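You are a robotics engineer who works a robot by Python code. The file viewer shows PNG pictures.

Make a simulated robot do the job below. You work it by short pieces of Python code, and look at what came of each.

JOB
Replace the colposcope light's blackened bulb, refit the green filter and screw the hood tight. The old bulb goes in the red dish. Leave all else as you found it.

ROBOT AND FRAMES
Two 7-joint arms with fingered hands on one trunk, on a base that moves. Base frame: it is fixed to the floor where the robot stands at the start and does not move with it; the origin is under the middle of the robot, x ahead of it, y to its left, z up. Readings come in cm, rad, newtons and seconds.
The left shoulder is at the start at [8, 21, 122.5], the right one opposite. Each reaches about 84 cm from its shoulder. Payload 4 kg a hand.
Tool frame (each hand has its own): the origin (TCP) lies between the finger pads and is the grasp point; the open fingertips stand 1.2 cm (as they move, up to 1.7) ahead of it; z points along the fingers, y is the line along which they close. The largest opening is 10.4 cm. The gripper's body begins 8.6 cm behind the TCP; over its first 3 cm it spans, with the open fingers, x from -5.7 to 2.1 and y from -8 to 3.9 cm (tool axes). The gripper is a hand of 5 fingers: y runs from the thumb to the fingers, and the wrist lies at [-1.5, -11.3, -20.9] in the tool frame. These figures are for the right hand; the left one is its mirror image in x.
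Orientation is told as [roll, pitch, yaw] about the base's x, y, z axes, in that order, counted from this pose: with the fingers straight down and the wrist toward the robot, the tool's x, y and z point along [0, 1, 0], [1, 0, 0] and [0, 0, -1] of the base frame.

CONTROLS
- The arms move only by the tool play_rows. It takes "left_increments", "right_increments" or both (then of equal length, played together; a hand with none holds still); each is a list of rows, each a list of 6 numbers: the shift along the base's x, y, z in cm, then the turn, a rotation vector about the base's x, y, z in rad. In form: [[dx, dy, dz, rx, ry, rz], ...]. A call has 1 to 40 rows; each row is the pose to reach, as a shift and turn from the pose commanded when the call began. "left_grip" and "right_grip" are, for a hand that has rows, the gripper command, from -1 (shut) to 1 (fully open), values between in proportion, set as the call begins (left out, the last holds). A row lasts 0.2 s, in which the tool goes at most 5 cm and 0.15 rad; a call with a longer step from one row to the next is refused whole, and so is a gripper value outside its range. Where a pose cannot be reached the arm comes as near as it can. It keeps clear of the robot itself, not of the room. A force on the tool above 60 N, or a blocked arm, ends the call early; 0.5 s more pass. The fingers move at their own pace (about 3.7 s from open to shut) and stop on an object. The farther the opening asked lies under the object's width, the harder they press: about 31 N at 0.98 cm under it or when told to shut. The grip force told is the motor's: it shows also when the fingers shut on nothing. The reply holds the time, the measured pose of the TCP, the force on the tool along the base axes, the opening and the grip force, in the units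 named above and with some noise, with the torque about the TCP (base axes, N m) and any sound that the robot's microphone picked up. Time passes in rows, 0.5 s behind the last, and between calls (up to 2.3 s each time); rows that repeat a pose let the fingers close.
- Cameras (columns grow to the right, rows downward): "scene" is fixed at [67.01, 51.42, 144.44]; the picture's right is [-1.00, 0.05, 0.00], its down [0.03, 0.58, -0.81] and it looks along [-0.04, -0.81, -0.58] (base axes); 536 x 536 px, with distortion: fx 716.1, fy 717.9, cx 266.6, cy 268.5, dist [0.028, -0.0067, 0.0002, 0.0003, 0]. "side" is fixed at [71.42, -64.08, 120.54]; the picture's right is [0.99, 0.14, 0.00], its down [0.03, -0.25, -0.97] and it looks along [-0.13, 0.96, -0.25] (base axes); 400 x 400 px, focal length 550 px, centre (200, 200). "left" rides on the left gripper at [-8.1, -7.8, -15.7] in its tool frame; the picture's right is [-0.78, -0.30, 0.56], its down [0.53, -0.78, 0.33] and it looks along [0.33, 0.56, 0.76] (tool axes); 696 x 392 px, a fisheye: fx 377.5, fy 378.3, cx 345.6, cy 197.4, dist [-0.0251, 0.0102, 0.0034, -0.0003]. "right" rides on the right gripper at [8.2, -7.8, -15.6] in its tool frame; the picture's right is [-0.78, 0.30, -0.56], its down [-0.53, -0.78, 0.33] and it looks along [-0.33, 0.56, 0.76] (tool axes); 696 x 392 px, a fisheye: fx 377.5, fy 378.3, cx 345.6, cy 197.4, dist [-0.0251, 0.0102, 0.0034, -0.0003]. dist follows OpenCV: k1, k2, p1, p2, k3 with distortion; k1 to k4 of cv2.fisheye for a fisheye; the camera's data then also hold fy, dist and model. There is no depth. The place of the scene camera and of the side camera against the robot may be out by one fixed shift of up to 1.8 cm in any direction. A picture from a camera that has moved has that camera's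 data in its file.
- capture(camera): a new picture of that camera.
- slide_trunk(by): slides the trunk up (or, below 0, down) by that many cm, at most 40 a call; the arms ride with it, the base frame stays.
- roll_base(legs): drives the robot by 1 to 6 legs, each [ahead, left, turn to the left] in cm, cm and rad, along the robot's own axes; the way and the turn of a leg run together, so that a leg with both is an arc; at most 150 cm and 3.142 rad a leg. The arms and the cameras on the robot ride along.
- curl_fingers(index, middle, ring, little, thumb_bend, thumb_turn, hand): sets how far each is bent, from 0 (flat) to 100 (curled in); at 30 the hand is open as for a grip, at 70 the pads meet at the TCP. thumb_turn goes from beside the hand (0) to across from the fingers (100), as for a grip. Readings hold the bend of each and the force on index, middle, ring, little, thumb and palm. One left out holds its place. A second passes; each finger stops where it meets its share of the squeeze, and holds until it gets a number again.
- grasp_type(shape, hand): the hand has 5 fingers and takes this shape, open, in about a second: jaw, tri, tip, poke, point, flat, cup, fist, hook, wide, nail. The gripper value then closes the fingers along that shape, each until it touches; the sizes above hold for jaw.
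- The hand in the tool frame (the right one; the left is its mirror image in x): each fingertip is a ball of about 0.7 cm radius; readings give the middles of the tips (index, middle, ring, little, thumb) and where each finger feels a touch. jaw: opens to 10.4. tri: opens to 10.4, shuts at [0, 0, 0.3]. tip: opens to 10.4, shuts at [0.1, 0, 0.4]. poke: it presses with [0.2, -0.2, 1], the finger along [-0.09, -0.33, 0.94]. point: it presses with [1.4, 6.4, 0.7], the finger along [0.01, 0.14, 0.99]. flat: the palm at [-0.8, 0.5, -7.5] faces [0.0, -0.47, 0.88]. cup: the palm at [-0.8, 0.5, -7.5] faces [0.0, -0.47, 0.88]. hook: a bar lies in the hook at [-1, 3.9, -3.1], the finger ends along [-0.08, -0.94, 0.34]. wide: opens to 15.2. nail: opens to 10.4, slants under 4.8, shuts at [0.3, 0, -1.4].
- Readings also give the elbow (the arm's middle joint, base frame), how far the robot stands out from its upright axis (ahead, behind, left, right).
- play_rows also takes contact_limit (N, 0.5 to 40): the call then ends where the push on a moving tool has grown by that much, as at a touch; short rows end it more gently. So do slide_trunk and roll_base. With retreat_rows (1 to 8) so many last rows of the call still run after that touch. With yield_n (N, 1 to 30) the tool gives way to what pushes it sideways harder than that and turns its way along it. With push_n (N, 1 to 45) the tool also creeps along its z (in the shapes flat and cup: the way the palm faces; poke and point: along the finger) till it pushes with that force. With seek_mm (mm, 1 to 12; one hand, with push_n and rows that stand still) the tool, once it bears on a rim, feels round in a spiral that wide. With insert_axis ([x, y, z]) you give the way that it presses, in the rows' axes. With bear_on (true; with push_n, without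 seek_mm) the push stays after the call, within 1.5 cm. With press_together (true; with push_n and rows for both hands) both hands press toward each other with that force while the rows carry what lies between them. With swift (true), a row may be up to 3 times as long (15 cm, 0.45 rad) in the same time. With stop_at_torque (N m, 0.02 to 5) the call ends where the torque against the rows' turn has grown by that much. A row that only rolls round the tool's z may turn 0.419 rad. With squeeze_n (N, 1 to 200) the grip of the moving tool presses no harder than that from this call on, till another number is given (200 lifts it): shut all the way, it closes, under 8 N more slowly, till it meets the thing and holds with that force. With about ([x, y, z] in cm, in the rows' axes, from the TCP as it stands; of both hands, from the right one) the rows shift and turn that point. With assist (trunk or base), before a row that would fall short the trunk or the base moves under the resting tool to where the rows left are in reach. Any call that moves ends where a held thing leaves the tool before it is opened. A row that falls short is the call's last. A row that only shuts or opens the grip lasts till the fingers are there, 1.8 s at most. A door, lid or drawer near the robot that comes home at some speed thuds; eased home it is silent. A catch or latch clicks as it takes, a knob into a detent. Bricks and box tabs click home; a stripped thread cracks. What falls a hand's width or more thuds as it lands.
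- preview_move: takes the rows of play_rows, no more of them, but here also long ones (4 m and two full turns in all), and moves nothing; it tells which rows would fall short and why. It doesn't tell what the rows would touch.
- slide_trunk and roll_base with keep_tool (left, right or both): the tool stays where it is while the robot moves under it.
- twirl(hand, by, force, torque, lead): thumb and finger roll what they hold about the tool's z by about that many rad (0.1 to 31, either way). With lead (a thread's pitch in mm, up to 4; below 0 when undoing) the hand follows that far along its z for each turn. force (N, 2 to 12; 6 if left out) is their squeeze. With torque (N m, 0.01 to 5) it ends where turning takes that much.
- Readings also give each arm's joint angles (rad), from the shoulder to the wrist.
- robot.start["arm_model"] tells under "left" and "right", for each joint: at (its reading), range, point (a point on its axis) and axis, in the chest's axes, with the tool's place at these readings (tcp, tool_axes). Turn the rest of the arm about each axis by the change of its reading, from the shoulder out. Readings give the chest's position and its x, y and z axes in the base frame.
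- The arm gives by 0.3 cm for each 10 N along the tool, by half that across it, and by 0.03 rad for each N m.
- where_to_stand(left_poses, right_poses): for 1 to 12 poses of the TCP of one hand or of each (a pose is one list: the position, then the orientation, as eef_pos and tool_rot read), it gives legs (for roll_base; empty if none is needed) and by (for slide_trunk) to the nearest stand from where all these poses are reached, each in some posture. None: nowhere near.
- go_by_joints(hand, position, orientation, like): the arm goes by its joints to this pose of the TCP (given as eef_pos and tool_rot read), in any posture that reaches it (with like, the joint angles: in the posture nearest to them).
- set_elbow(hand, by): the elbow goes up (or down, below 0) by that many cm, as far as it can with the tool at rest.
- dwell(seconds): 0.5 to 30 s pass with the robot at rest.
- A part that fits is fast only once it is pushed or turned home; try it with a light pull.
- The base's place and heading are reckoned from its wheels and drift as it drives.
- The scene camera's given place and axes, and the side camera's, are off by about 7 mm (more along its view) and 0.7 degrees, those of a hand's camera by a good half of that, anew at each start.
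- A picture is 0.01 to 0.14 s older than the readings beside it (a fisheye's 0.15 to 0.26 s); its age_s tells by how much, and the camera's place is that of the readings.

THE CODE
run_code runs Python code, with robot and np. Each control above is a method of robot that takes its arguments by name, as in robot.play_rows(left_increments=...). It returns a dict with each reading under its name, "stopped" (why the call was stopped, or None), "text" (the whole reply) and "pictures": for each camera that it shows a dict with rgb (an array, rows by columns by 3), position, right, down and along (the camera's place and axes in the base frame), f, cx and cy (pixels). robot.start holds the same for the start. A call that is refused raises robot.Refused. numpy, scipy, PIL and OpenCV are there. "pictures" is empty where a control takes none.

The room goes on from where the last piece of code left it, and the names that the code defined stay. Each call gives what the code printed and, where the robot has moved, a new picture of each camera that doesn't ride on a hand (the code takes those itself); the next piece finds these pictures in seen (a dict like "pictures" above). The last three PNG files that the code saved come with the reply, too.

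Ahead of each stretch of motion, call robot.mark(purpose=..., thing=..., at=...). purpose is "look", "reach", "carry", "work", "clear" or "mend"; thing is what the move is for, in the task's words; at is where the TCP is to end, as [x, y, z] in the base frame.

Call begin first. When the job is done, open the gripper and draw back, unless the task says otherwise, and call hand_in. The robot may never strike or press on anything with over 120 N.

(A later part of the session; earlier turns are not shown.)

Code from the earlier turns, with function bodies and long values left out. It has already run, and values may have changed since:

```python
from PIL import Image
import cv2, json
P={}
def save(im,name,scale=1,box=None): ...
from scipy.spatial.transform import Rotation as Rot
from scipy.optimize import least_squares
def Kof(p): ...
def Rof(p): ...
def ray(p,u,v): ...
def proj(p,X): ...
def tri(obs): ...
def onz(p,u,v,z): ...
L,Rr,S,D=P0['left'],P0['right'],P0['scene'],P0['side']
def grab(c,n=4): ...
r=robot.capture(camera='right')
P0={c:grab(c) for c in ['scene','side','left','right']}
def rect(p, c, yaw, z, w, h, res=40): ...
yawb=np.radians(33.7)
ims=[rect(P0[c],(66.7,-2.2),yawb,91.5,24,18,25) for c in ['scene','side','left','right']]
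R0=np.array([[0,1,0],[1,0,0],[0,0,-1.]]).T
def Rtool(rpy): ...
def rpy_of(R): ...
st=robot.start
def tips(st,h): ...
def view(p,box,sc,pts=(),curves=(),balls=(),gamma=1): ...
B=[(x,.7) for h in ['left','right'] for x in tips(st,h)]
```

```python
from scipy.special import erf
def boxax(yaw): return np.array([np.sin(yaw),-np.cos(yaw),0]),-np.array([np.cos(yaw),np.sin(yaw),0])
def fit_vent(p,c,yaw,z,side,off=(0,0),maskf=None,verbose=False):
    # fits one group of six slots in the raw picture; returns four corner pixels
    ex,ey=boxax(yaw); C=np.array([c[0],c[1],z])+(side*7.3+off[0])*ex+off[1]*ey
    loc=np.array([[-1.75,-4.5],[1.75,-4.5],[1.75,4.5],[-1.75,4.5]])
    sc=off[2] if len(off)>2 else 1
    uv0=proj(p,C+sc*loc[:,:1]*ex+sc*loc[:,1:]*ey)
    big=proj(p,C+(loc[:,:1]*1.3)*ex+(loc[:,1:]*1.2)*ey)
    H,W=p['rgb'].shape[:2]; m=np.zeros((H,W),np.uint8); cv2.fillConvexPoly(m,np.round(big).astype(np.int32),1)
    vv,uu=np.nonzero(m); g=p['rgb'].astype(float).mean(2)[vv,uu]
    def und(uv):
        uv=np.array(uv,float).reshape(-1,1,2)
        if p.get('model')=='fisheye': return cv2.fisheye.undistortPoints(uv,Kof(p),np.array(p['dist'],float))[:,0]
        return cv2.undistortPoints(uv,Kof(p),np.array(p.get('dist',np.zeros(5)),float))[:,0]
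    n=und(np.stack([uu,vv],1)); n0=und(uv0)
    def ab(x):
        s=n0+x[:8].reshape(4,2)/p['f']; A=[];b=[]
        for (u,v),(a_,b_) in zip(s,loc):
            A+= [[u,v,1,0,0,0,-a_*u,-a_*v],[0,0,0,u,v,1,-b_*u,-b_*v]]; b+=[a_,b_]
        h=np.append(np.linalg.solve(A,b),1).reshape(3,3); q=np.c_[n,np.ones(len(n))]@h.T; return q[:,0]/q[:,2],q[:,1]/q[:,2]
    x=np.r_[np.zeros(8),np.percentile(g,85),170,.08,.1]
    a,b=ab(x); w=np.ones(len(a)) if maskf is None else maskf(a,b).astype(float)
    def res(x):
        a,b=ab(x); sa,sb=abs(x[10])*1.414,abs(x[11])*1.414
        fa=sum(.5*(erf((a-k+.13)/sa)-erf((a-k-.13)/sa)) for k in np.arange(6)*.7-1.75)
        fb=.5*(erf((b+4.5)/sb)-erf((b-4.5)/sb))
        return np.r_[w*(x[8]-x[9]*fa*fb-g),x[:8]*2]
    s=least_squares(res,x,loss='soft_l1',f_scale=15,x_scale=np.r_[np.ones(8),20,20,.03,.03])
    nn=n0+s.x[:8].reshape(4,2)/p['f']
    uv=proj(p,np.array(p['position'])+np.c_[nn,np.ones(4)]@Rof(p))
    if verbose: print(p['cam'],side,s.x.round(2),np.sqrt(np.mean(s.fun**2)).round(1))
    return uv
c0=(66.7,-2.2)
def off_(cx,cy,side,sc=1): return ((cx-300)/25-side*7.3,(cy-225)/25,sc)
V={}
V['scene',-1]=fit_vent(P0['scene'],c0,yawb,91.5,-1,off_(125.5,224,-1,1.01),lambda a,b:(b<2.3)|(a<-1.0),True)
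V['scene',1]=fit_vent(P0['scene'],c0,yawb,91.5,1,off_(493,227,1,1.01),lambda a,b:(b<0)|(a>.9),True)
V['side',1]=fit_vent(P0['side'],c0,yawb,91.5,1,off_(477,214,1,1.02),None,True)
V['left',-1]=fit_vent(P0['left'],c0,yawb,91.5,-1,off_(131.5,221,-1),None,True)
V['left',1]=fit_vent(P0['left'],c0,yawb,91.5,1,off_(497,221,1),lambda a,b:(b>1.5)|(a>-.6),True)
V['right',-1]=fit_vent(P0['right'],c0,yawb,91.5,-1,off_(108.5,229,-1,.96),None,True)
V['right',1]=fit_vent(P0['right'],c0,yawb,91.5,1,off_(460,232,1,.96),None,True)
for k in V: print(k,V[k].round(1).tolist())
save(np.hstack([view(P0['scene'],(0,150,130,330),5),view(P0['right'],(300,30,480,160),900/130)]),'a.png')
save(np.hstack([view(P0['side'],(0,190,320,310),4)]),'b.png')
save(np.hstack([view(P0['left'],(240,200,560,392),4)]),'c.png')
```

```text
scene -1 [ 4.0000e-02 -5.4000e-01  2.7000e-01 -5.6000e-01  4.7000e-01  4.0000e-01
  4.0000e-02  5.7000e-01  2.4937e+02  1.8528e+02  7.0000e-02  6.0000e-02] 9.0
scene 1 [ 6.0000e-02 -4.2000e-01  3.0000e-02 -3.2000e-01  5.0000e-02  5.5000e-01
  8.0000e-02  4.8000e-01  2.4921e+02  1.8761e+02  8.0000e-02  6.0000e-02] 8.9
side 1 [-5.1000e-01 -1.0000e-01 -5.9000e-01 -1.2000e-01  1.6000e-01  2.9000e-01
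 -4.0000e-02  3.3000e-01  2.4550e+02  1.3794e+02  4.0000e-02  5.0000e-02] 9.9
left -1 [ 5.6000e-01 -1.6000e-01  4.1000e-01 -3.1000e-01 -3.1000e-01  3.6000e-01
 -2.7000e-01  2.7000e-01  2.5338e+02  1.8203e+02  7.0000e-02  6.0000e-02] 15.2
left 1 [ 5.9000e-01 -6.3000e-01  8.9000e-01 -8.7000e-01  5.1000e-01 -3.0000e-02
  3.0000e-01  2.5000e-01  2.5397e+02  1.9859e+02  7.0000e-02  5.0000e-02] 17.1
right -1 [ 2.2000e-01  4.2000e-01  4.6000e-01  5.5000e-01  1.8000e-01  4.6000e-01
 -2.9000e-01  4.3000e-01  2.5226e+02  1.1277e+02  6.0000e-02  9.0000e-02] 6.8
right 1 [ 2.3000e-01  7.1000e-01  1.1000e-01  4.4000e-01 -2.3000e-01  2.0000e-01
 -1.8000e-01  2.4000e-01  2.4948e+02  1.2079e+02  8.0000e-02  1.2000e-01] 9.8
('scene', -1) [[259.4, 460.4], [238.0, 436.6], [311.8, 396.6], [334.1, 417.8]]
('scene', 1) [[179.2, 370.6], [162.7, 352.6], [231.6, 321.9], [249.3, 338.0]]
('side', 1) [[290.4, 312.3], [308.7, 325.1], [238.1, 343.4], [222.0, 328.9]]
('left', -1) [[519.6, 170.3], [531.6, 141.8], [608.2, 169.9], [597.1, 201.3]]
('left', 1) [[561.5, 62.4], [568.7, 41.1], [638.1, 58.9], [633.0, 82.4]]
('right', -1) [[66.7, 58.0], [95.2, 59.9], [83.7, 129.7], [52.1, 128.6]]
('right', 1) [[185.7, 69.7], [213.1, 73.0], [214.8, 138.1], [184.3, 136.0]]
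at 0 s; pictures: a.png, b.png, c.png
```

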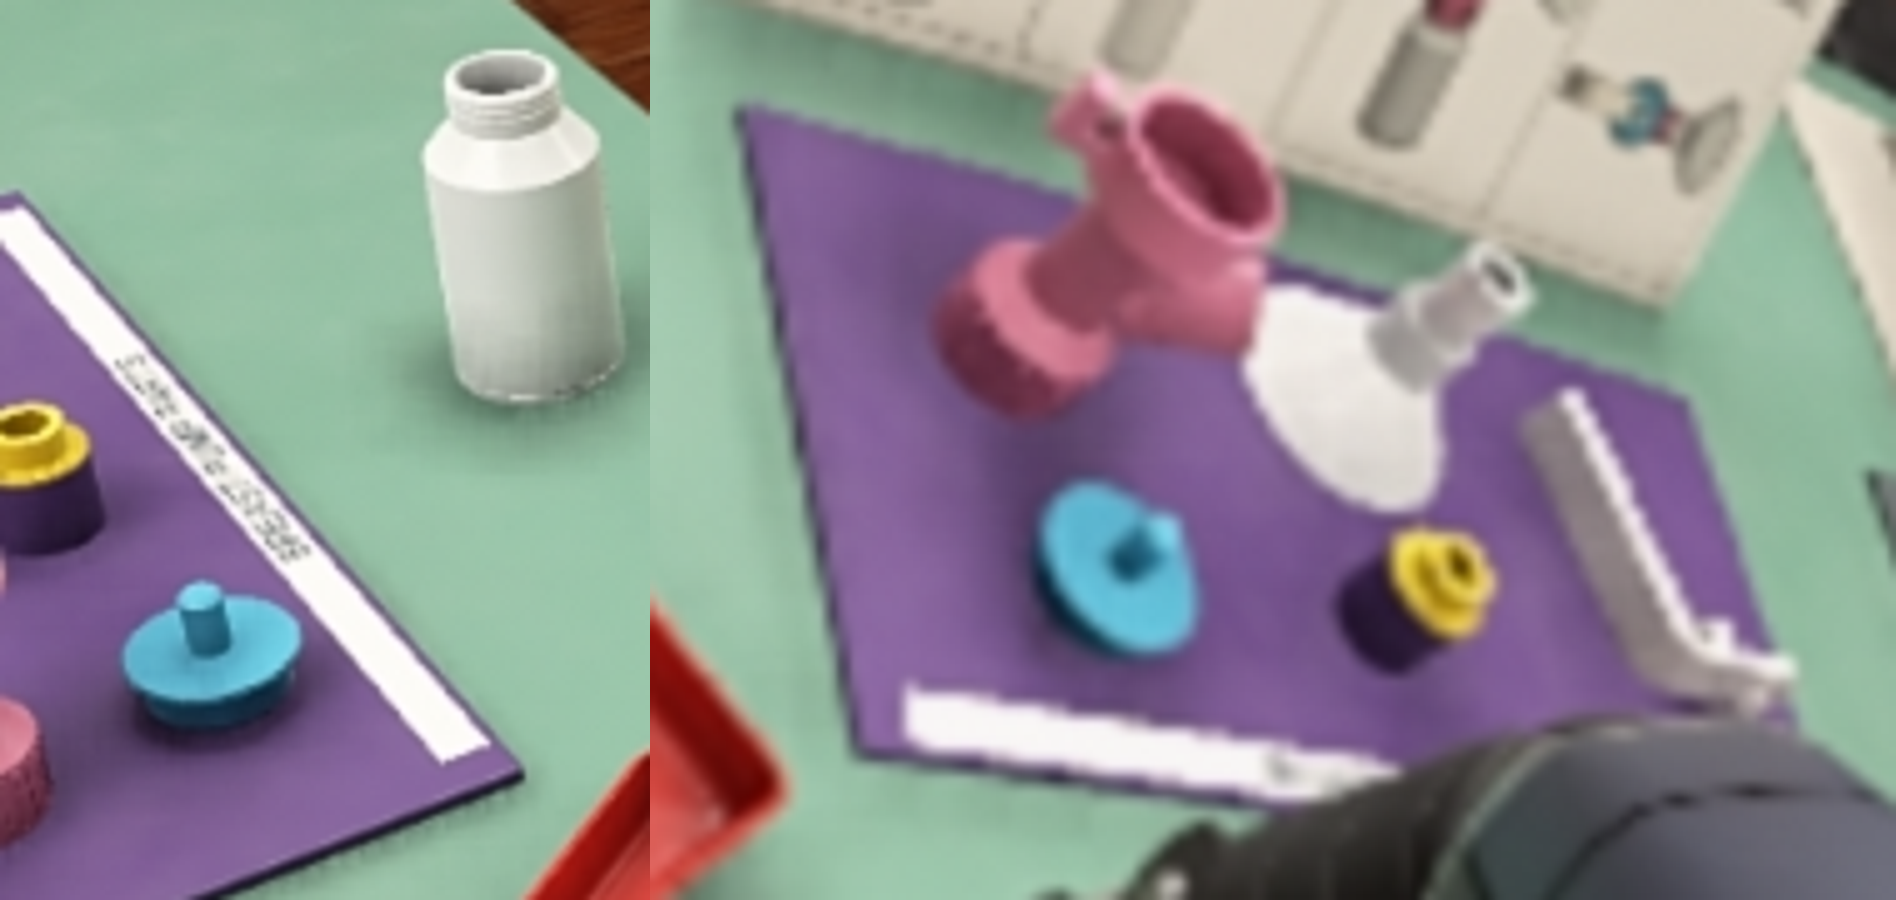

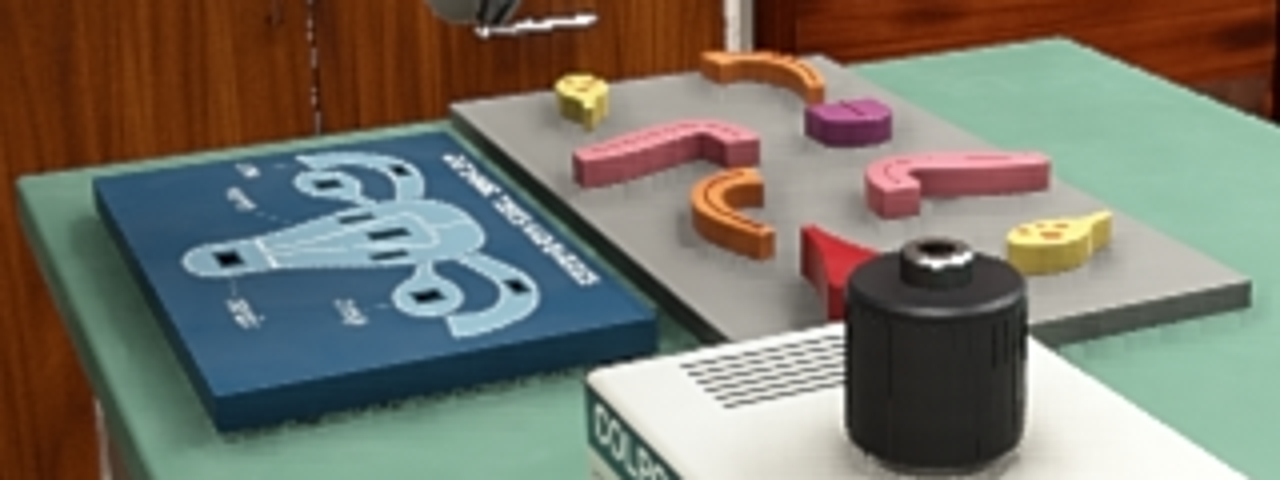

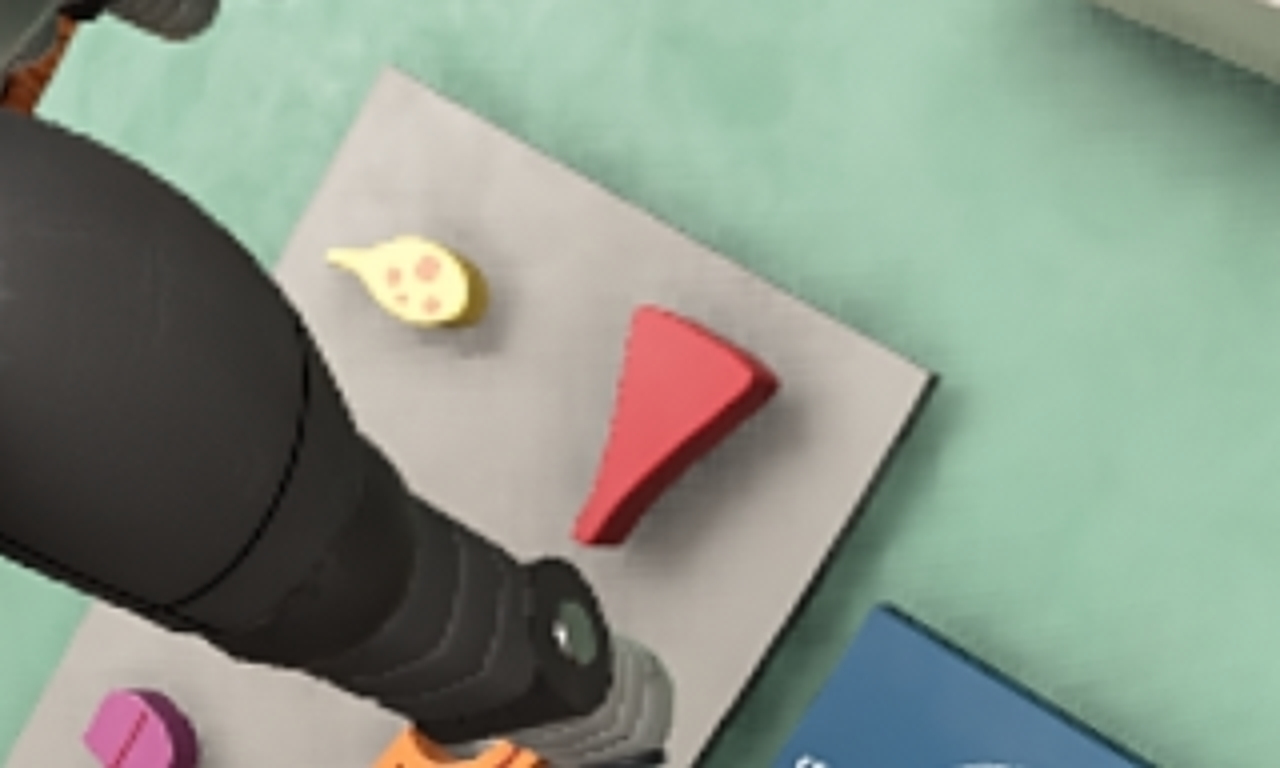

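```python
np.set_printoptions(suppress=True,precision=3,linewidth=160)
CN=['scene','side','left','right']
CAL={c:np.zeros(7) for c in CN}
def cor(p,x=None):
    x=CAL[p['cam']] if x is None else x
    q=dict(p); R=Rof(p); q['position']=np.array(p['position'])+R.T@x[:3]
    R2=Rot.from_rotvec(x[3:6]).as_matrix()@R; q['right'],q['down'],q['along']=R2
    q['f']=p['f']*(1+x[6]); q['fy']=p.get('fy',p['f'])*(1+x[6]); return q
def px(x,y,sc,o=(0,0)): return (o[0]+(x+.5)/sc-.5,o[1]+(y+.5)/sc-.5)
L,Rr,S,D=P0['left'],P0['right'],P0['scene'],P0['side']
tl,tr=tips(st,'left'),tips(st,'right')
KNOWN=[(S,px(545,291,4,(280,60)),tr[4],1.2),(S,px(123,311,4,(280,60)),tr[0],1.2),(S,px(895,243,4,(280,310)),tl[4],2),(S,px(190,378,4,(280,310)),tl[3],3),
(D,px(130,124,8/3,(90,60)),tl[4],1.2),(D,px(337,131,8/3,(90,60)),tl[0],1.2)]
for (x,y),i in zip([(268,142),(199,195),(113,234),(484,828)],[0,1,2,4]): KNOWN.append((L,px(x,y,3.4,(250,130)),tl[i],1.5 if i<4 else 3))
for (x,y),i in zip([(957,165),(1027,217),(1107,257),(748,830)],[0,1,2,4]): KNOWN.append((Rr,px(x-612,y,3.4,(250,130)),tr[i],1.5 if i<4 else 3))
sr=900/130
FREE={'hole':[(L,px(256,461,6,(540,0))),(Rr,px(233.5,96.5,1.6)),(S,px(487,673,2)),(D,px(520,160,5,(130,220)))],
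'spare':[(L,px(902,304,6,(540,0))),(Rr,px(469,473,6,(190,130))),(S,px(486,599,2))],
'flb':[(L,px(979,387,1.6)),(Rr,px(76,298,1.6)),(S,px(717,937,2))],
'yel':[(S,px(25,421,5,(0,150))),(Rr,px(1461-650,566,sr,(300,30)))],
'blue':[(S,px(202,596,5,(0,150))),(Rr,px(1162-650,533,sr,(300,30)))],
'mat':[(S,px(524,770,5,(0,150))),(Rr,px(862-650,748,sr,(300,30)))],
'w1':[(S,px(490,743,5,(0,150))),(Rr,px(910-650,745,sr,(300,30)))],
'grey':[(D,px(1250,280,4,(0,190))),(L,px(388,65,4,(240,200)))],
'bb':[(D,px(657,317,4,(0,190))),(L,px(880,604,4,(240,200)))],
'pur':[(D,px(848,109,4,(0,190))),(L,px(127,738,4,(240,200)))],
'redt':[(D,px(807,229,4,(0,190))),(L,px(585,535,4,(240,200)))]}
VOBS=[(P0[c],s,V[c,s],.35) for c,s in V]
def ventpts(b,side):
    ex,ey=boxax(b[3]); loc=np.array([[-1,-1],[1,-1],[1,1],[-1,1]])*np.array([b[5],b[6]])
    return b[:3]+(side*b[4]+loc[:,:1])*ex+loc[:,1:]*ey
def BA(fs=.003):
    global CAL,BOX,PTS
    names=list(FREE); X0=[tri([(cor(p),*uv) for p,uv in FREE[n]])[0] for n in names]
    x0=np.r_[np.concatenate([CAL[c] for c in CN]),np.zeros(3),66.7,-2.2,91.5,yawb,7.3,1.75,4.5,np.concatenate(X0)]
    def res(x):
        C={c:x[7*i:7*i+7] for i,c in enumerate(CN)}; sh=x[28:31]; b=x[31:38]; X=x[38:].reshape(-1,3); r=[]; cache={}
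        def cc(p):
            if id(p) not in cache: cache[id(p)]=cor(p,C[p['cam']])
            return cache[id(p)]
        for p,uv,Xk,s in KNOWN: r+=list((proj(cc(p),Xk)[0]-uv)/s)
        for n,Xn in zip(names,X):
            for p,uv in FREE[n]: r+=list((proj(cc(p),Xn)[0]-uv)/.7)
        for p,s,uv,sg in VOBS: r+=list((proj(cc(p),ventpts(b,s))-uv).ravel()/sg)
        for c in CN:
            if c in('scene','side'): r+=list((C[c][:3]-Rof(P0[c])@sh)/[.5,.5,.9])+list(C[c][3:6]/.009)
            else: r+=list(C[c][:3]/[.4,.4,.6])+list(C[c][3:6]/.007)
            r.append(C[c][6]/fs)
        return np.r_[r,sh/.9]
    s=least_squares(res,x0,loss='soft_l1',f_scale=2,x_scale='jac'); x=s.x
    sd=np.sqrt(np.diag(np.linalg.inv(s.jac.T@s.jac)))
    CAL={c:x[7*i:7*i+7] for i,c in enumerate(CN)}; BOX=x[31:38]; PTS=dict(zip(names,x[38:].reshape(-1,3)))
    print('cost',s.cost,len(s.fun)); [print(c,CAL[c]) for c in CN]; print('shift',x[28:31],'box',BOX,'sd',sd[31:38]); print(PTS); print(s.fun[:2*len(KNOWN)].round(1))
BA()
```

```text
cost 13.969185228755087 167
scene [-0.16   1.223  0.661 -0.005  0.002  0.008  0.   ]
side [-0.09   0.718  1.382  0.002 -0.007 -0.003  0.   ]
left [-0.161  0.088  0.553  0.01   0.    -0.004  0.001]
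right [ 0.562 -0.032 -0.302 -0.005 -0.008  0.002 -0.   ]
shift [-0.002  0.497 -0.914] box [67.093 -1.965 90.993  0.587  7.265  1.742  4.47 ] sd [0.081 0.064 0.125 0.002 0.023 0.01  0.016]
{'hole': array([67.079, -1.99 , 97.297]), 'spare': array([ 67.077, -21.827,  86.661]), 'flb': array([55.317,  2.453, 82.766]), 'yel': array([101.567, -38.549,  86.617]), 'blue': array([ 94.705, -30.003,  86.263]), 'mat': array([ 85.893, -26.406,  82.835]), 'w1': array([ 86.924, -27.47 ,  82.909]), 'grey': array([79.076, 33.302, 83.585]), 'bb': array([53.311, 24.   , 84.156]), 'pur': array([58.712, 52.538, 85.466]), 'redt': array([58.952, 31.275, 85.867])}
[-0.1 -0.6 -0.  -0.  -0.2  0.4 -0.1 -0.6  0.4  0.4 -0.5  0.1  0.5 -0.2  0.1 -0.2 -0.2  0.3 -1.   0.3 -0.6  0.5 -0.4 -0.5  0.4 -0.1  0.7  0.2]
at 0 s; pictures: none, as the robot has not moved
```

```python
def circ(c,z,r,n=60):
    t=np.linspace(0,2*np.pi,n); return np.stack([c[0]+r*np.cos(t),c[1]+r*np.sin(t),np.full(n,z)],1)
def zoom(p,X,cm=6,size=500,**kw):
    uv=proj(p,X)[0]; h=int(cm*p['f']/np.linalg.norm(np.array(X)-p['position']))+1; u,v=int(uv[0]),int(uv[1])
    I=view(p,(u-h,v-h,u+h,v+h),(size+1e-6)/(2*h),**kw); zoom.last=((u-h,v-h),size/(2*h)); return I
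HC=np.array([67.09,-1.98])
cs=[circ(HC,96.4,2.55),circ(HC,91.5,2.55),circ(HC,97.3,1.0)]
ims=[zoom(cor(P0[c]),[*HC,94],5,500,curves=cs,gamma=.7) for c in CN]
save(np.vstack([np.hstack(ims[:2]),np.hstack(ims[2:])]),'a.png')
SP=PTS['spare']
ims=[zoom(cor(P0[c]),SP-[0,0,1],4,500,curves=[circ(SP,86.6,1.6),circ(SP,82.8,.3)]) for c in ['scene','left','right']]
save(np.hstack(ims),'b.png')
def inc(st,h,pos,R):
    return list(np.array(pos)-np.array(st[h+'_eef_pos']))+list(Rot.from_matrix(R@Rtool(st[h+'_tool_rot']).T).as_rotvec())
for sg in (1,-1):
    rows=[inc(st,'right',[*HC,95],Rtool([0,0,sg*a])) for a in np.arange(0,3.1,.2)]
    print(robot.preview_move(right_increments=rows)['text'])
```

```text
right hand would fall short: row 9, 10, 11, 12, 13, 14, 15, 16 (row 9: joint 4 at its end (1 is at the shoulder); short by 0.2 cm and 0.105 rad; no clear posture reaches the last pose from here; it does with the base 20.0 cm ahead and 0.0 to the left; with assist the robot looks for a place from which the rows are in reach)
right fingertips at the last pose, as now bent (base frame): [[61.0, -1.8, 94.8], [61.2, -0.1, 94.7], [61.4, 1.6, 95.1], [61.8, 3.0, 97.0], [72.7, -2.9, 94.8]]
right hand would fall short: row 7, 8, 9, 10, 11, 12, 13, 14, 15, 16 (row 7: joint 4 at its end (1 is at the shoulder); short by 0.1 cm and 0.087 rad; no clear posture reaches the last pose from here; it does with the base 20.0 cm ahead and 0.0 to the left; with assist the robot looks for a place from which the rows are in reach)
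right fingertips at the last pose, as now bent (base frame): [[61.2, -3.5, 94.8], [60.9, -1.8, 94.7], [60.6, -0.1, 95.1], [60.6, 1.4, 97.0], [72.7, -1.2, 94.8]]
at 0 s; pictures: scene, side, a.png, b.png
```

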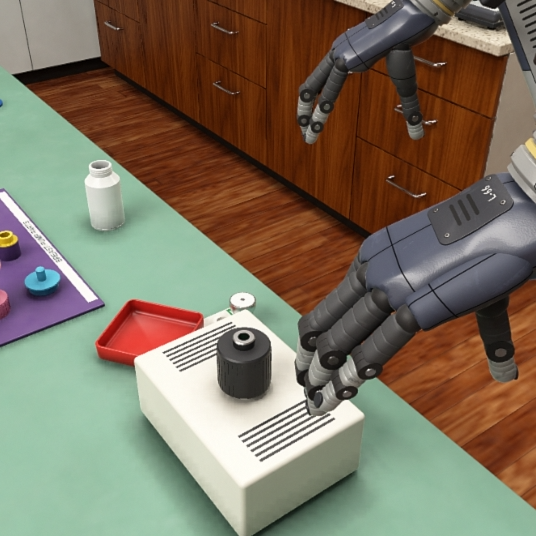

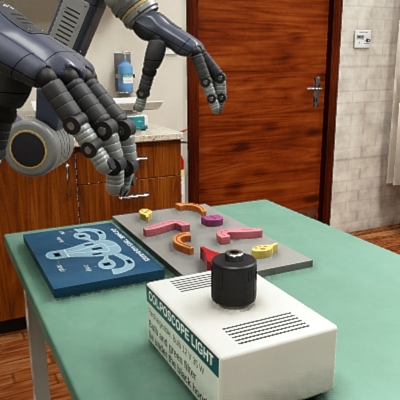

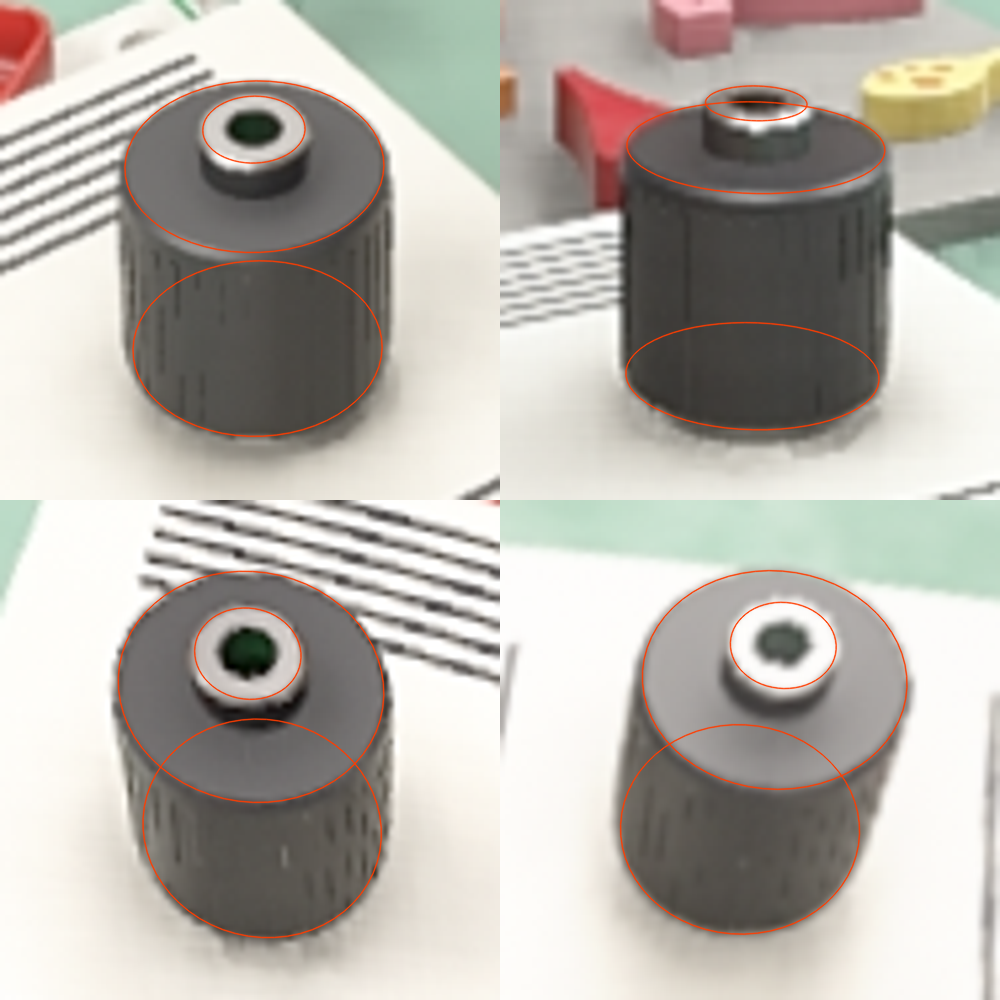

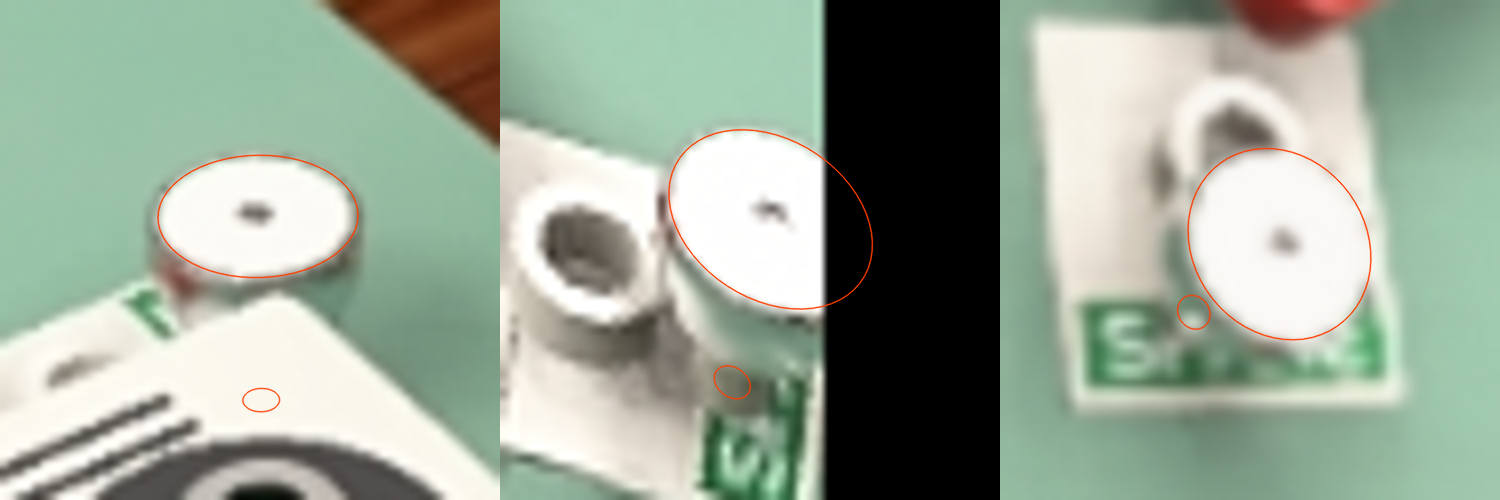

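```python
from scipy.interpolate import PchipInterpolator
CMD={h:(np.array(st[h+'_eef_pos'],float),Rtool(st[h+'_tool_rot'])) for h in ['left','right']}
def path(h,wps,n=None,v=3.5,w=.125):
    p0,Ra=CMD[h]; Q=[np.zeros(6)]+[np.r_[np.array(p)-p0,Rot.from_matrix(R@Ra.T).as_rotvec()] for p,R in wps]; Q=np.array(Q)
    d=np.diff(Q,axis=0); seg=np.maximum(np.maximum(np.linalg.norm(d[:,:3],axis=1)/v,np.linalg.norm(d[:,3:],axis=1)/w),1e-3)
    s=np.r_[0,np.cumsum(seg)]; f=PchipInterpolator(s,Q)
    if n is None: n=int(np.ceil(s[-1]*1.3))+1
    t=np.arange(1,n+1)/n; e=.45*t+.55*(3*t*t-2*t**3)
    return f(e*s[-1]).tolist()
def show(r,hs=('right',)):
    print('t',r['time'],'stopped:',r['stopped'],{k:r[k] for k in r if k not in robot.start})
    for h in hs: print(' ',h,'pos',r[h+'_eef_pos'],'rot',r[h+'_tool_rot'],'F',r[h+'_wrist_force'],'T',r[h+'_ft_torque'],'open',r[h+'_opening'],'gf',r[h+'_grasp_force'],'ff',r[h+'_finger forces'])
def sync(h):
    CMD[h]=(np.array(st[h+'_eef_pos'],float),Rtool(st[h+'_tool_rot']))
def play(left=None,right=None,quiet=False,**kw):
    global st
    a={}
    if left is not None: a['left_increments']=[list(map(float,x)) for x in left]
    if right is not None: a['right_increments']=[list(map(float,x)) for x in right]
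    r=robot.play_rows(**a,**kw); st=r; hs=[]
    for h,rows in (('left',left),('right',right)):
        if rows is None: continue
        hs.append(h)
        if r['stopped'] or 'push_n' in kw or 'yield_n' in kw: sync(h)
        else: CMD[h]=(CMD[h][0]+np.array(rows[-1][:3]),Rot.from_rotvec(rows[-1][3:]).as_matrix()@CMD[h][1])
    if not quiet: show(r,hs)
    return r
def G(w): return float(np.clip(2*w/10.4-1,-1,1))
ex,ey=boxax(BOX[3]); BZ=91.0
RL=Rtool([0,-.45,-.6])
tipL=np.array([*HC,BZ+.7])-9.0*ex-2.0*ey
pL=tipL-RL@np.array([1.05,5.93,.44])
print('pL',pL,'tips',pL+np.array(st['left_fingertips'])@RL.T,'wrist',pL+RL@[1.5,-11.3,-20.9])
def camat(h,pos,R):
    p=dict(P0[h]); s0=robot.start; Ra=Rtool(s0[h+'_tool_rot']); M=R@Ra.T
    p['position']=pos+M@(P0[h]['position']-np.array(s0[h+'_eef_pos']))
    for k in ['right','down','along']: p[k]=M@P0[h][k]
    return cor(p)
c=camat('left',pL,RL); print(c['position'],proj(c,[[*HC,91],[*HC,97],[*HC,102]]))
rl=path('left',[(pL+[0,.5,6],Rtool([0,-.4,-.55])),(pL+[0,0,1],RL)],n=14)
rr=path('right',[([65,-4.5,104],Rtool([0,0,-.7])),([*HC,100],Rtool([0,0,-.9])),([*HC,95.2],Rtool([0,0,-.9]))],n=14)
print(robot.preview_move(left_increments=rl,right_increments=rr)['text'])
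ext=[inc(st,'right',[*HC,95.2],Rtool([0,0,a])) for a in np.arange(-.7,1.41,.15)]
print(robot.preview_move(left_increments=rl+[rl[-1]]*len(ext),right_increments=rr+ext)['text'])
```

```text
pL [58.61   8.877 89.517] tips [[62.696  5.282 91.76 ]
 [63.768  6.62  91.7  ]
 [64.591  8.129 92.15 ]
 [64.618 10.001 93.693]
 [54.333 11.839 86.793]] wrist [ 43.557  20.993 103.421]
[ 42.912   9.965 100.01 ] [[372.939  99.781]
 [320.425  39.292]
 [273.151 -11.763]]
every row is in reach
left fingertips at the last pose, as now bent (base frame): [[62.5, 5.3, 92.9], [63.6, 6.6, 92.8], [64.5, 8.1, 93.2], [64.4, 9.9, 94.8], [54.1, 11.8, 87.9]]
right fingertips at the last pose, as now bent (base frame): [[70.9, -6.2, 95.0], [69.7, -7.4, 94.9], [68.3, -8.4, 95.3], [67.0, -9.2, 97.2], [63.2, 2.6, 95.0]]
every row is in reach
left fingertips at the last pose, as now bent (base frame): [[62.5, 5.3, 92.9], [63.6, 6.6, 92.8], [64.5, 8.1, 93.2], [64.4, 9.9, 94.8], [54.1, 11.8, 87.9]]
right fingertips at the last pose, as now bent (base frame): [[67.3, 3.8, 95.0], [69.0, 3.6, 94.9], [70.6, 3.3, 95.3], [72.1, 2.8, 97.2], [65.9, -7.9, 95.0]]
at 0 s; pictures: scene, side
```

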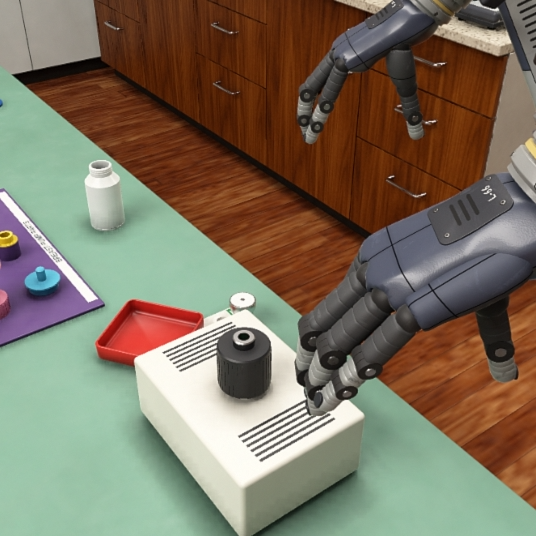

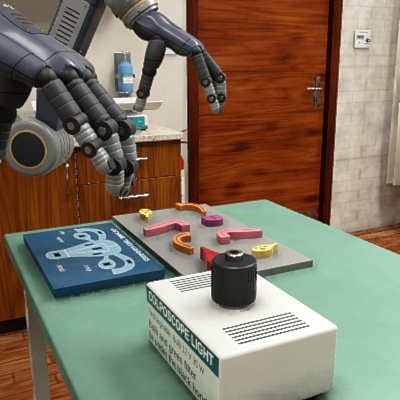

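```python
robot.mark(purpose='reach',thing='hood',at=[*map(float,HC),95.2])
st=robot.grasp_type(shape='tri',hand='right'); print(st['right_fingertips'])
r=play(left=rl,right=rr,right_grip=G(8.0))
print(r['text'])
P1={c:grab(c) for c in CN}; st1=st
B=[(x,.7) for h in ['left','right'] for x in tips(st,h)]
cs=[circ(HC,96.2,2.65),circ(HC,91.5,2.65),circ(HC,97.2,1.05)]+[ventpts(BOX,s)[[0,1,2,3,0]] for s in (-1,1)]
save(view(cor(P1['left']),(0,0,696,392),2,curves=cs,balls=B),'l.png');save(view(cor(P1['right']),(0,0,696,392),2,curves=cs,balls=B),'r.png')
```

```text
[[0.87, 5.86, 0.32], [-0.87, 5.96, 0.45], [-2.51, -0.73, -4.99], [-3.81, -0.9, -5.5], [-0.03, -5.94, 0.16]]
t 4.8 stopped: None {"left joints allow a turn about the tool's z of": [2.443, -1.571], "right joints allow a turn about the tool's z of": [0.175, -2.269]}
  left pos [58.46, 8.83, 90.8] rot [-0.003, -0.451, -0.599] F [0.5, 0.7, 0.3] T [-0.03, 0.01, 0.01] open 10.36 gf 0.0 ff [0.0, 0.0, 0.1, 0.1, 0.1, 0.0]
  right pos [66.97, -2.12, 95.29] rot [0.002, -0.001, -0.902] F [-0.6, 0.6, -0.4] T [0.03, 0.0, -0.02] open 7.89 gf 0.1 ff [0.1, 0.0, 0.0, 0.0, 0.0, 0.1]
time: 4.8
left_eef_pos: [58.46, 8.83, 90.8]
left_tool_rot: [-0.003, -0.451, -0.599]
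left_wrist_force: [0.5, 0.7, 0.3]
left_ft_torque: [-0.03, 0.01, 0.01]
left_opening: 10.36
left_grasp_force: 0.0
left_shape: jaw
left_bend: [30.0, 30.0, 30.0, 30.0, 30.0, 97.0]
left_finger forces: [0.0, 0.0, 0.1, 0.1, 0.1, 0.0]
left_fingertips: [[-0.66, 5.84, 0.33], [1.05, 5.93, 0.44], [2.76, 5.97, -0.04], [4.32, 5.71, -1.88], [0.03, -5.87, 0.19]]
left_joint angles: [0.003, 0.312, -0.005, 1.58, 0.651, -0.984, -0.698]
left_elbow: [14.95, 21.37, 93.24]
right_eef_pos: [66.97, -2.12, 95.29]
right_tool_rot: [0.002, -0.001, -0.902]
right_wrist_force: [-0.6, 0.6, -0.4]
right_ft_torque: [0.03, 0.0, -0.02]
right_opening: 7.89
right_grasp_force: 0.1
right_shape: tri
right_bend: [39.0, 39.0, 95.0, 96.0, 40.0, 99.0]
right_finger forces: [0.1, 0.0, 0.0, 0.0, 0.0, 0.1]
right_fingertips: [[0.93, 4.72, 0.35], [-0.96, 4.66, 0.42], [-2.48, -0.68, -5.5], [-3.59, -0.83, -6.11], [-0.04, -4.7, 0.33]]
right_joint angles: [-0.567, 1.241, 0.332, 0.469, -0.942, -1.511, 1.304]
right_elbow: [31.08, -5.65, 111.14]
left joints allow a turn about the tool's z of: [2.443, -1.571]
right joints allow a turn about the tool's z of: [0.175, -2.269]
trunk travel left (down, up): [-60.0, 24.0]
robot x, y, heading: [0.43, -0.02, 0.001]
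stands out: [72.1, 27.0, 27.6, 29.8]
chest position: [0.4, 0.06, 122.41]
chest axes: [[1.0, 0.0, -0.0029], [0.0, 1.0, -0.0007], [0.0029, 0.0007, 1.0]]
at 5 s; pictures: scene, side, l.png, r.png
```

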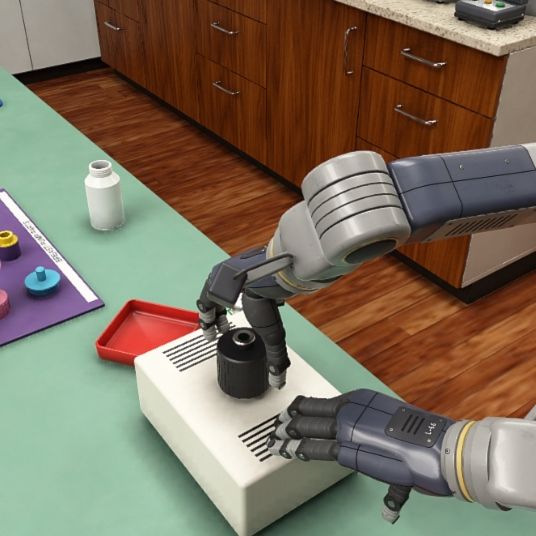

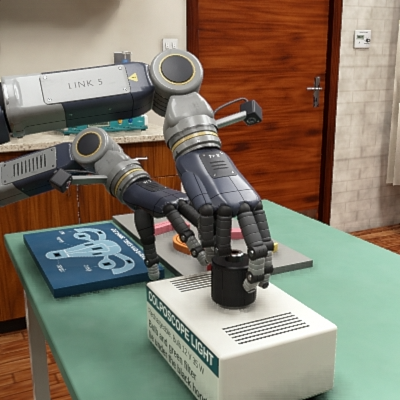

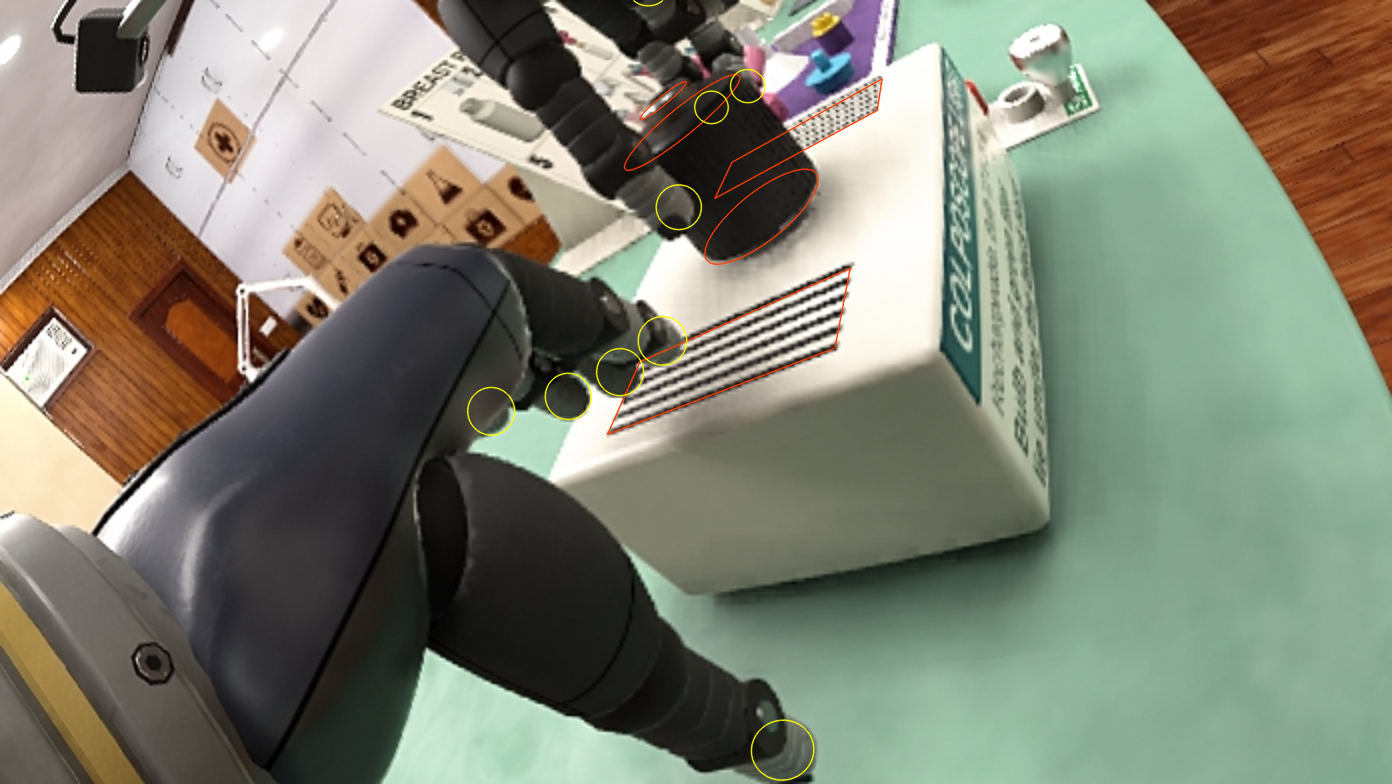

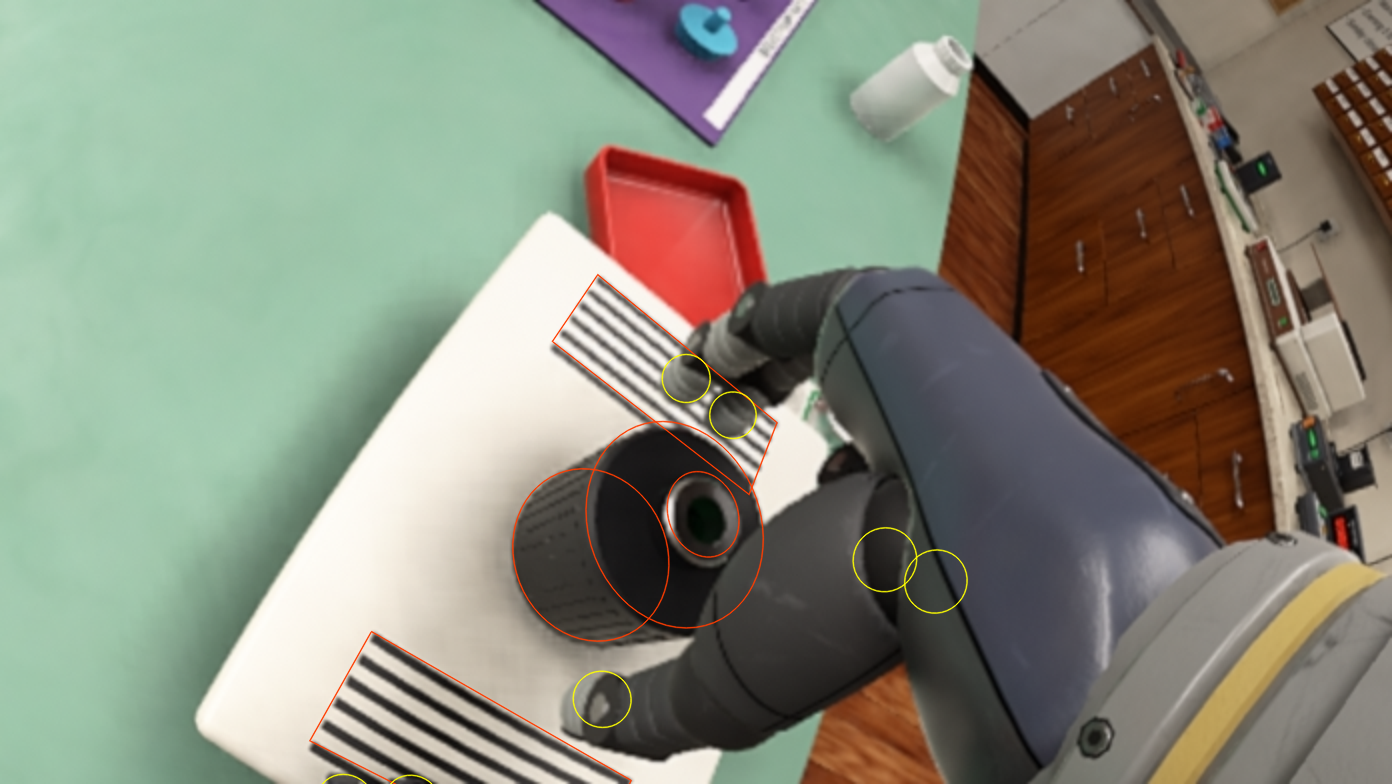

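```python
def addvent(p,side,maskf=None,sg=.7):
    uv=fit_vent(cor(p),BOX[:2],BOX[3],BOX[2],side,(0,0,1),maskf,True); VOBS.append((p,side,uv,sg))
addvent(P1['left'],-1,lambda a,b:(b>-2)|(a<-.5))
addvent(P1['right'],1,lambda a,b:(b<-.5)|((a>-1.2)&(a<-.3))|((b>3.8)&(a>-1.2)),1.0)
FREE['hole'].append((P1['right'],px(705,520,2))); FREE['blue']+=[(P1['right'],px(721,13,2)),(P1['left'],px(818,52,2))]; FREE['mat'].append((P1['right'],px(714,145,2)))
BA()
robot.mark(purpose='work',thing='colposcope light (steady it)',at=[*map(float,pL)])
r=play(left=[[0,0,-z,0,0,0] for z in np.arange(.35,2.5,.3)],contact_limit=14)
print(r['text'][:900]); print(tips(st,'left'))
```

```text
left -1 [  1.39  -1.33   1.35  -1.64   0.44  -1.37   1.01  -1.56 244.24 261.74   0.11   0.07] 25.4
right 1 [  0.09   3.01  -0.04   2.8   -0.75   2.08  -0.43   2.25 243.89 174.98  -0.09   0.07] 15.3
cost 23.60711884182224 191
scene [-0.004  1.261  0.76  -0.005  0.004  0.011 -0.001]
side [ 0.034  0.69   1.441  0.002 -0.004 -0.004  0.   ]
left [-0.194  0.06   0.487  0.014 -0.001 -0.003  0.001]
right [ 0.582 -0.146 -0.352 -0.002 -0.008  0.006 -0.001]
shift [-0.018  0.538 -0.922] box [67.011 -1.944 90.992  0.59   7.26   1.742  4.467] sd [0.039 0.043 0.048 0.002 0.013 0.008 0.01 ]
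{'hole': array([66.999, -1.938, 97.293]), 'spare': array([ 67.052, -21.835,  86.638]), 'flb': array([55.207,  2.435, 82.774]), 'yel': array([101.615, -38.519,  86.525]), 'blue': array([ 94.784, -30.021,  86.115]), 'mat': array([ 85.916, -26.391,  82.736]), 'w1': array([ 86.92 , -27.459,  82.837]), 'grey': array([78.886, 33.387, 83.521]), 'bb': array([53.135, 24.009, 84.153]), 'pur': array([58.465, 52.628, 85.413]), 'redt': array([58.766, 31.313, 85.842])}
[-0.  -0.5 -0.  -0.  -0.9  0.6 -0.8 -0.7  0.9  0.5 -0.1  0.   0.7 -0.9  0.3 -0.9  0.  -0.5 -1.  -0.2 -0.7  1.2 -0.5  0.2  0.2  0.7  0.5  0.3]
t 7.0 stopped: None {'left_touch': [[-0.63, 5.79, 0.67], [1.13, 6.26, 0.84], None, None, None], "left joints allow a turn about the tool's z of": [2.618, -1.745]}
  left pos [58.57, 8.88, 88.79] rot [0.0, -0.474, -0.599] F [-2.0, 2.0, 7.2] T [-0.22, -0.44, -0.04] open 10.43 gf 0.1 ff [2.5, 5.1, 0.0, 0.0, 0.0, 0.0]
time: 7.0
left_eef_pos: [58.57, 8.88, 88.79]
left_tool_rot: [0.0, -0.474, -0.599]
left_wrist_force: [-2.0, 2.0, 7.2]
left_ft_torque: [-0.22, -0.44, -0.04]
left_opening: 10.43
left_grasp_force: 0.1
left_shape: jaw
left_bend: [29.0, 29.0, 30.0, 30.0, 30.0, 97.0]
left_finger forces: [2.5, 5.1, 0.0, 0.0, 0.0, 0.0]
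left_fingertips: [[-0.69, 6.0, 0.19], [1.13, 6.24, 0.27], [2.76, 5.97, -0.04], [4.32, 5.71, -1.88], [0.03, -5.87, 0.19]]
left_touch: [[-0.63, 5.79, 0.67], [1.13, 6.26, 0.84], -, -, -]
left_joint angles: [0.005, 0.281, -0.005, 1.534, 0.7, -0.908, -0.768]
left_elbow: [14.08, 20.97, 93.33]
right_eef_pos: [66.92, -2.11, 95.34]
right_tool_rot: [0.002, -0.003, -0.902]
right_wrist_force: [-0.1, -0.6, -0.3]
right_ft_torque: [0.0, -0.02, 0.0]
right_opening: 7.89
right_grasp_force: 0.1
right_shape: tri
right_bend: [39.0, 39.0, 95.0, 96.0, 40.0, 99.0]
right_finger forces: [0.1, 0.0, 0.1, 0.1,
[[62.662  5.251 91.36 ]
 [63.894  6.613 91.398]
 [64.498  8.175 91.551]
 [64.493 10.067 93.069]
 [54.345 11.801 85.942]]
at 7 s; pictures: scene, side
```

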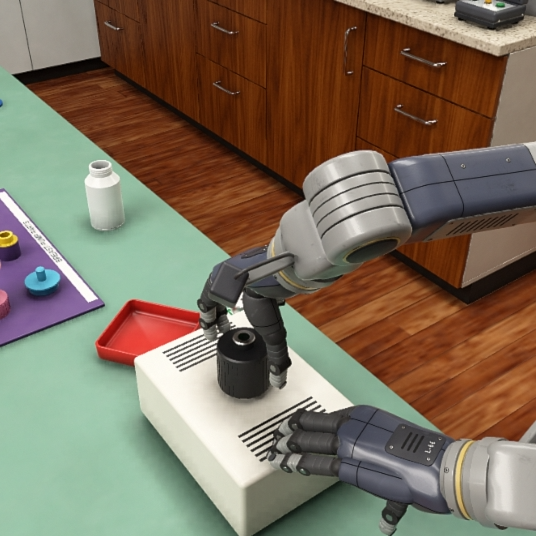

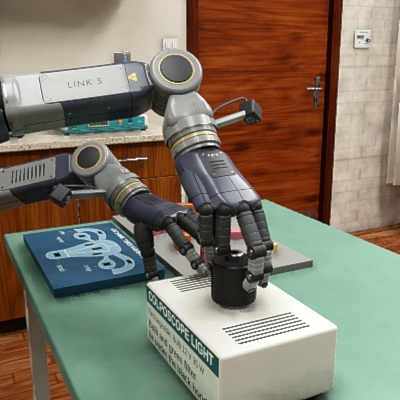

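```python
def show(r,hs=('right',)):
    print('t',r['time'],'stopped:',r['stopped'],{k:r[k] for k in r if k not in robot.start and 'joints allow' not in k and 'touch' not in k})
    for h in hs: print(' ',h,'pos',r[h+'_eef_pos'],'rot',r[h+'_tool_rot'],'F',r[h+'_wrist_force'],'T',r[h+'_ft_torque'],'open',r[h+'_opening'],'gf',r[h+'_grasp_force'],'ff',r[h+'_finger forces'],'\n    tips',[r[h+'_fingertips'][i] for i in (0,1,4)],'touch',r.get(h+'_touch'))
HC=np.array([67.0,-1.95])
robot.mark(purpose='reach',thing='hood',at=[*map(float,HC),95.2])
r=play(left=[[0,0,-z,0,0,0] for z in (.15,.3,.45,.55,.55,.55,.55)],right=[[.05,.14,0,0,0,0]]*7,right_grip=G(3.6))
```

```text
t 8.8 stopped: None {'left_mean force': [-2.56, 1.22, 13.65], 'right_mean force': [0.57, -2.02, -0.11]}
  left pos [58.64, 8.76, 88.89] rot [0.004, -0.491, -0.599] F [-2.6, 0.8, 14.2] T [-0.4, -0.77, -0.05] open 10.22 gf 0.1 ff [3.4, 11.0, 0.0, 0.1, 0.0, 0.0] 
    tips [[-0.55, 5.81, 0.31], [1.11, 6.02, 0.33], [0.03, -5.87, 0.19]] touch [[-0.57, 5.57, 0.71], [1.15, 6.19, 1.08], None, None, None]
  right pos [66.75, -1.92, 95.29] rot [0.002, -0.003, -0.902] F [0.9, -3.1, -0.4] T [0.01, 0.0, 0.02] open 4.18 gf 18.6 ff [11.6, 10.4, 0.0, 0.1, 19.3, 0.1] 
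    tips [[0.94, 3.23, 0.41], [-0.85, 3.09, 0.42], [-0.01, -3.02, 0.3]] touch [[0.74, 2.72, 0.39], [-0.74, 2.77, 0.36], None, None, [0.05, -2.48, 0.34]]
at 9 s; pictures: scene, side
```

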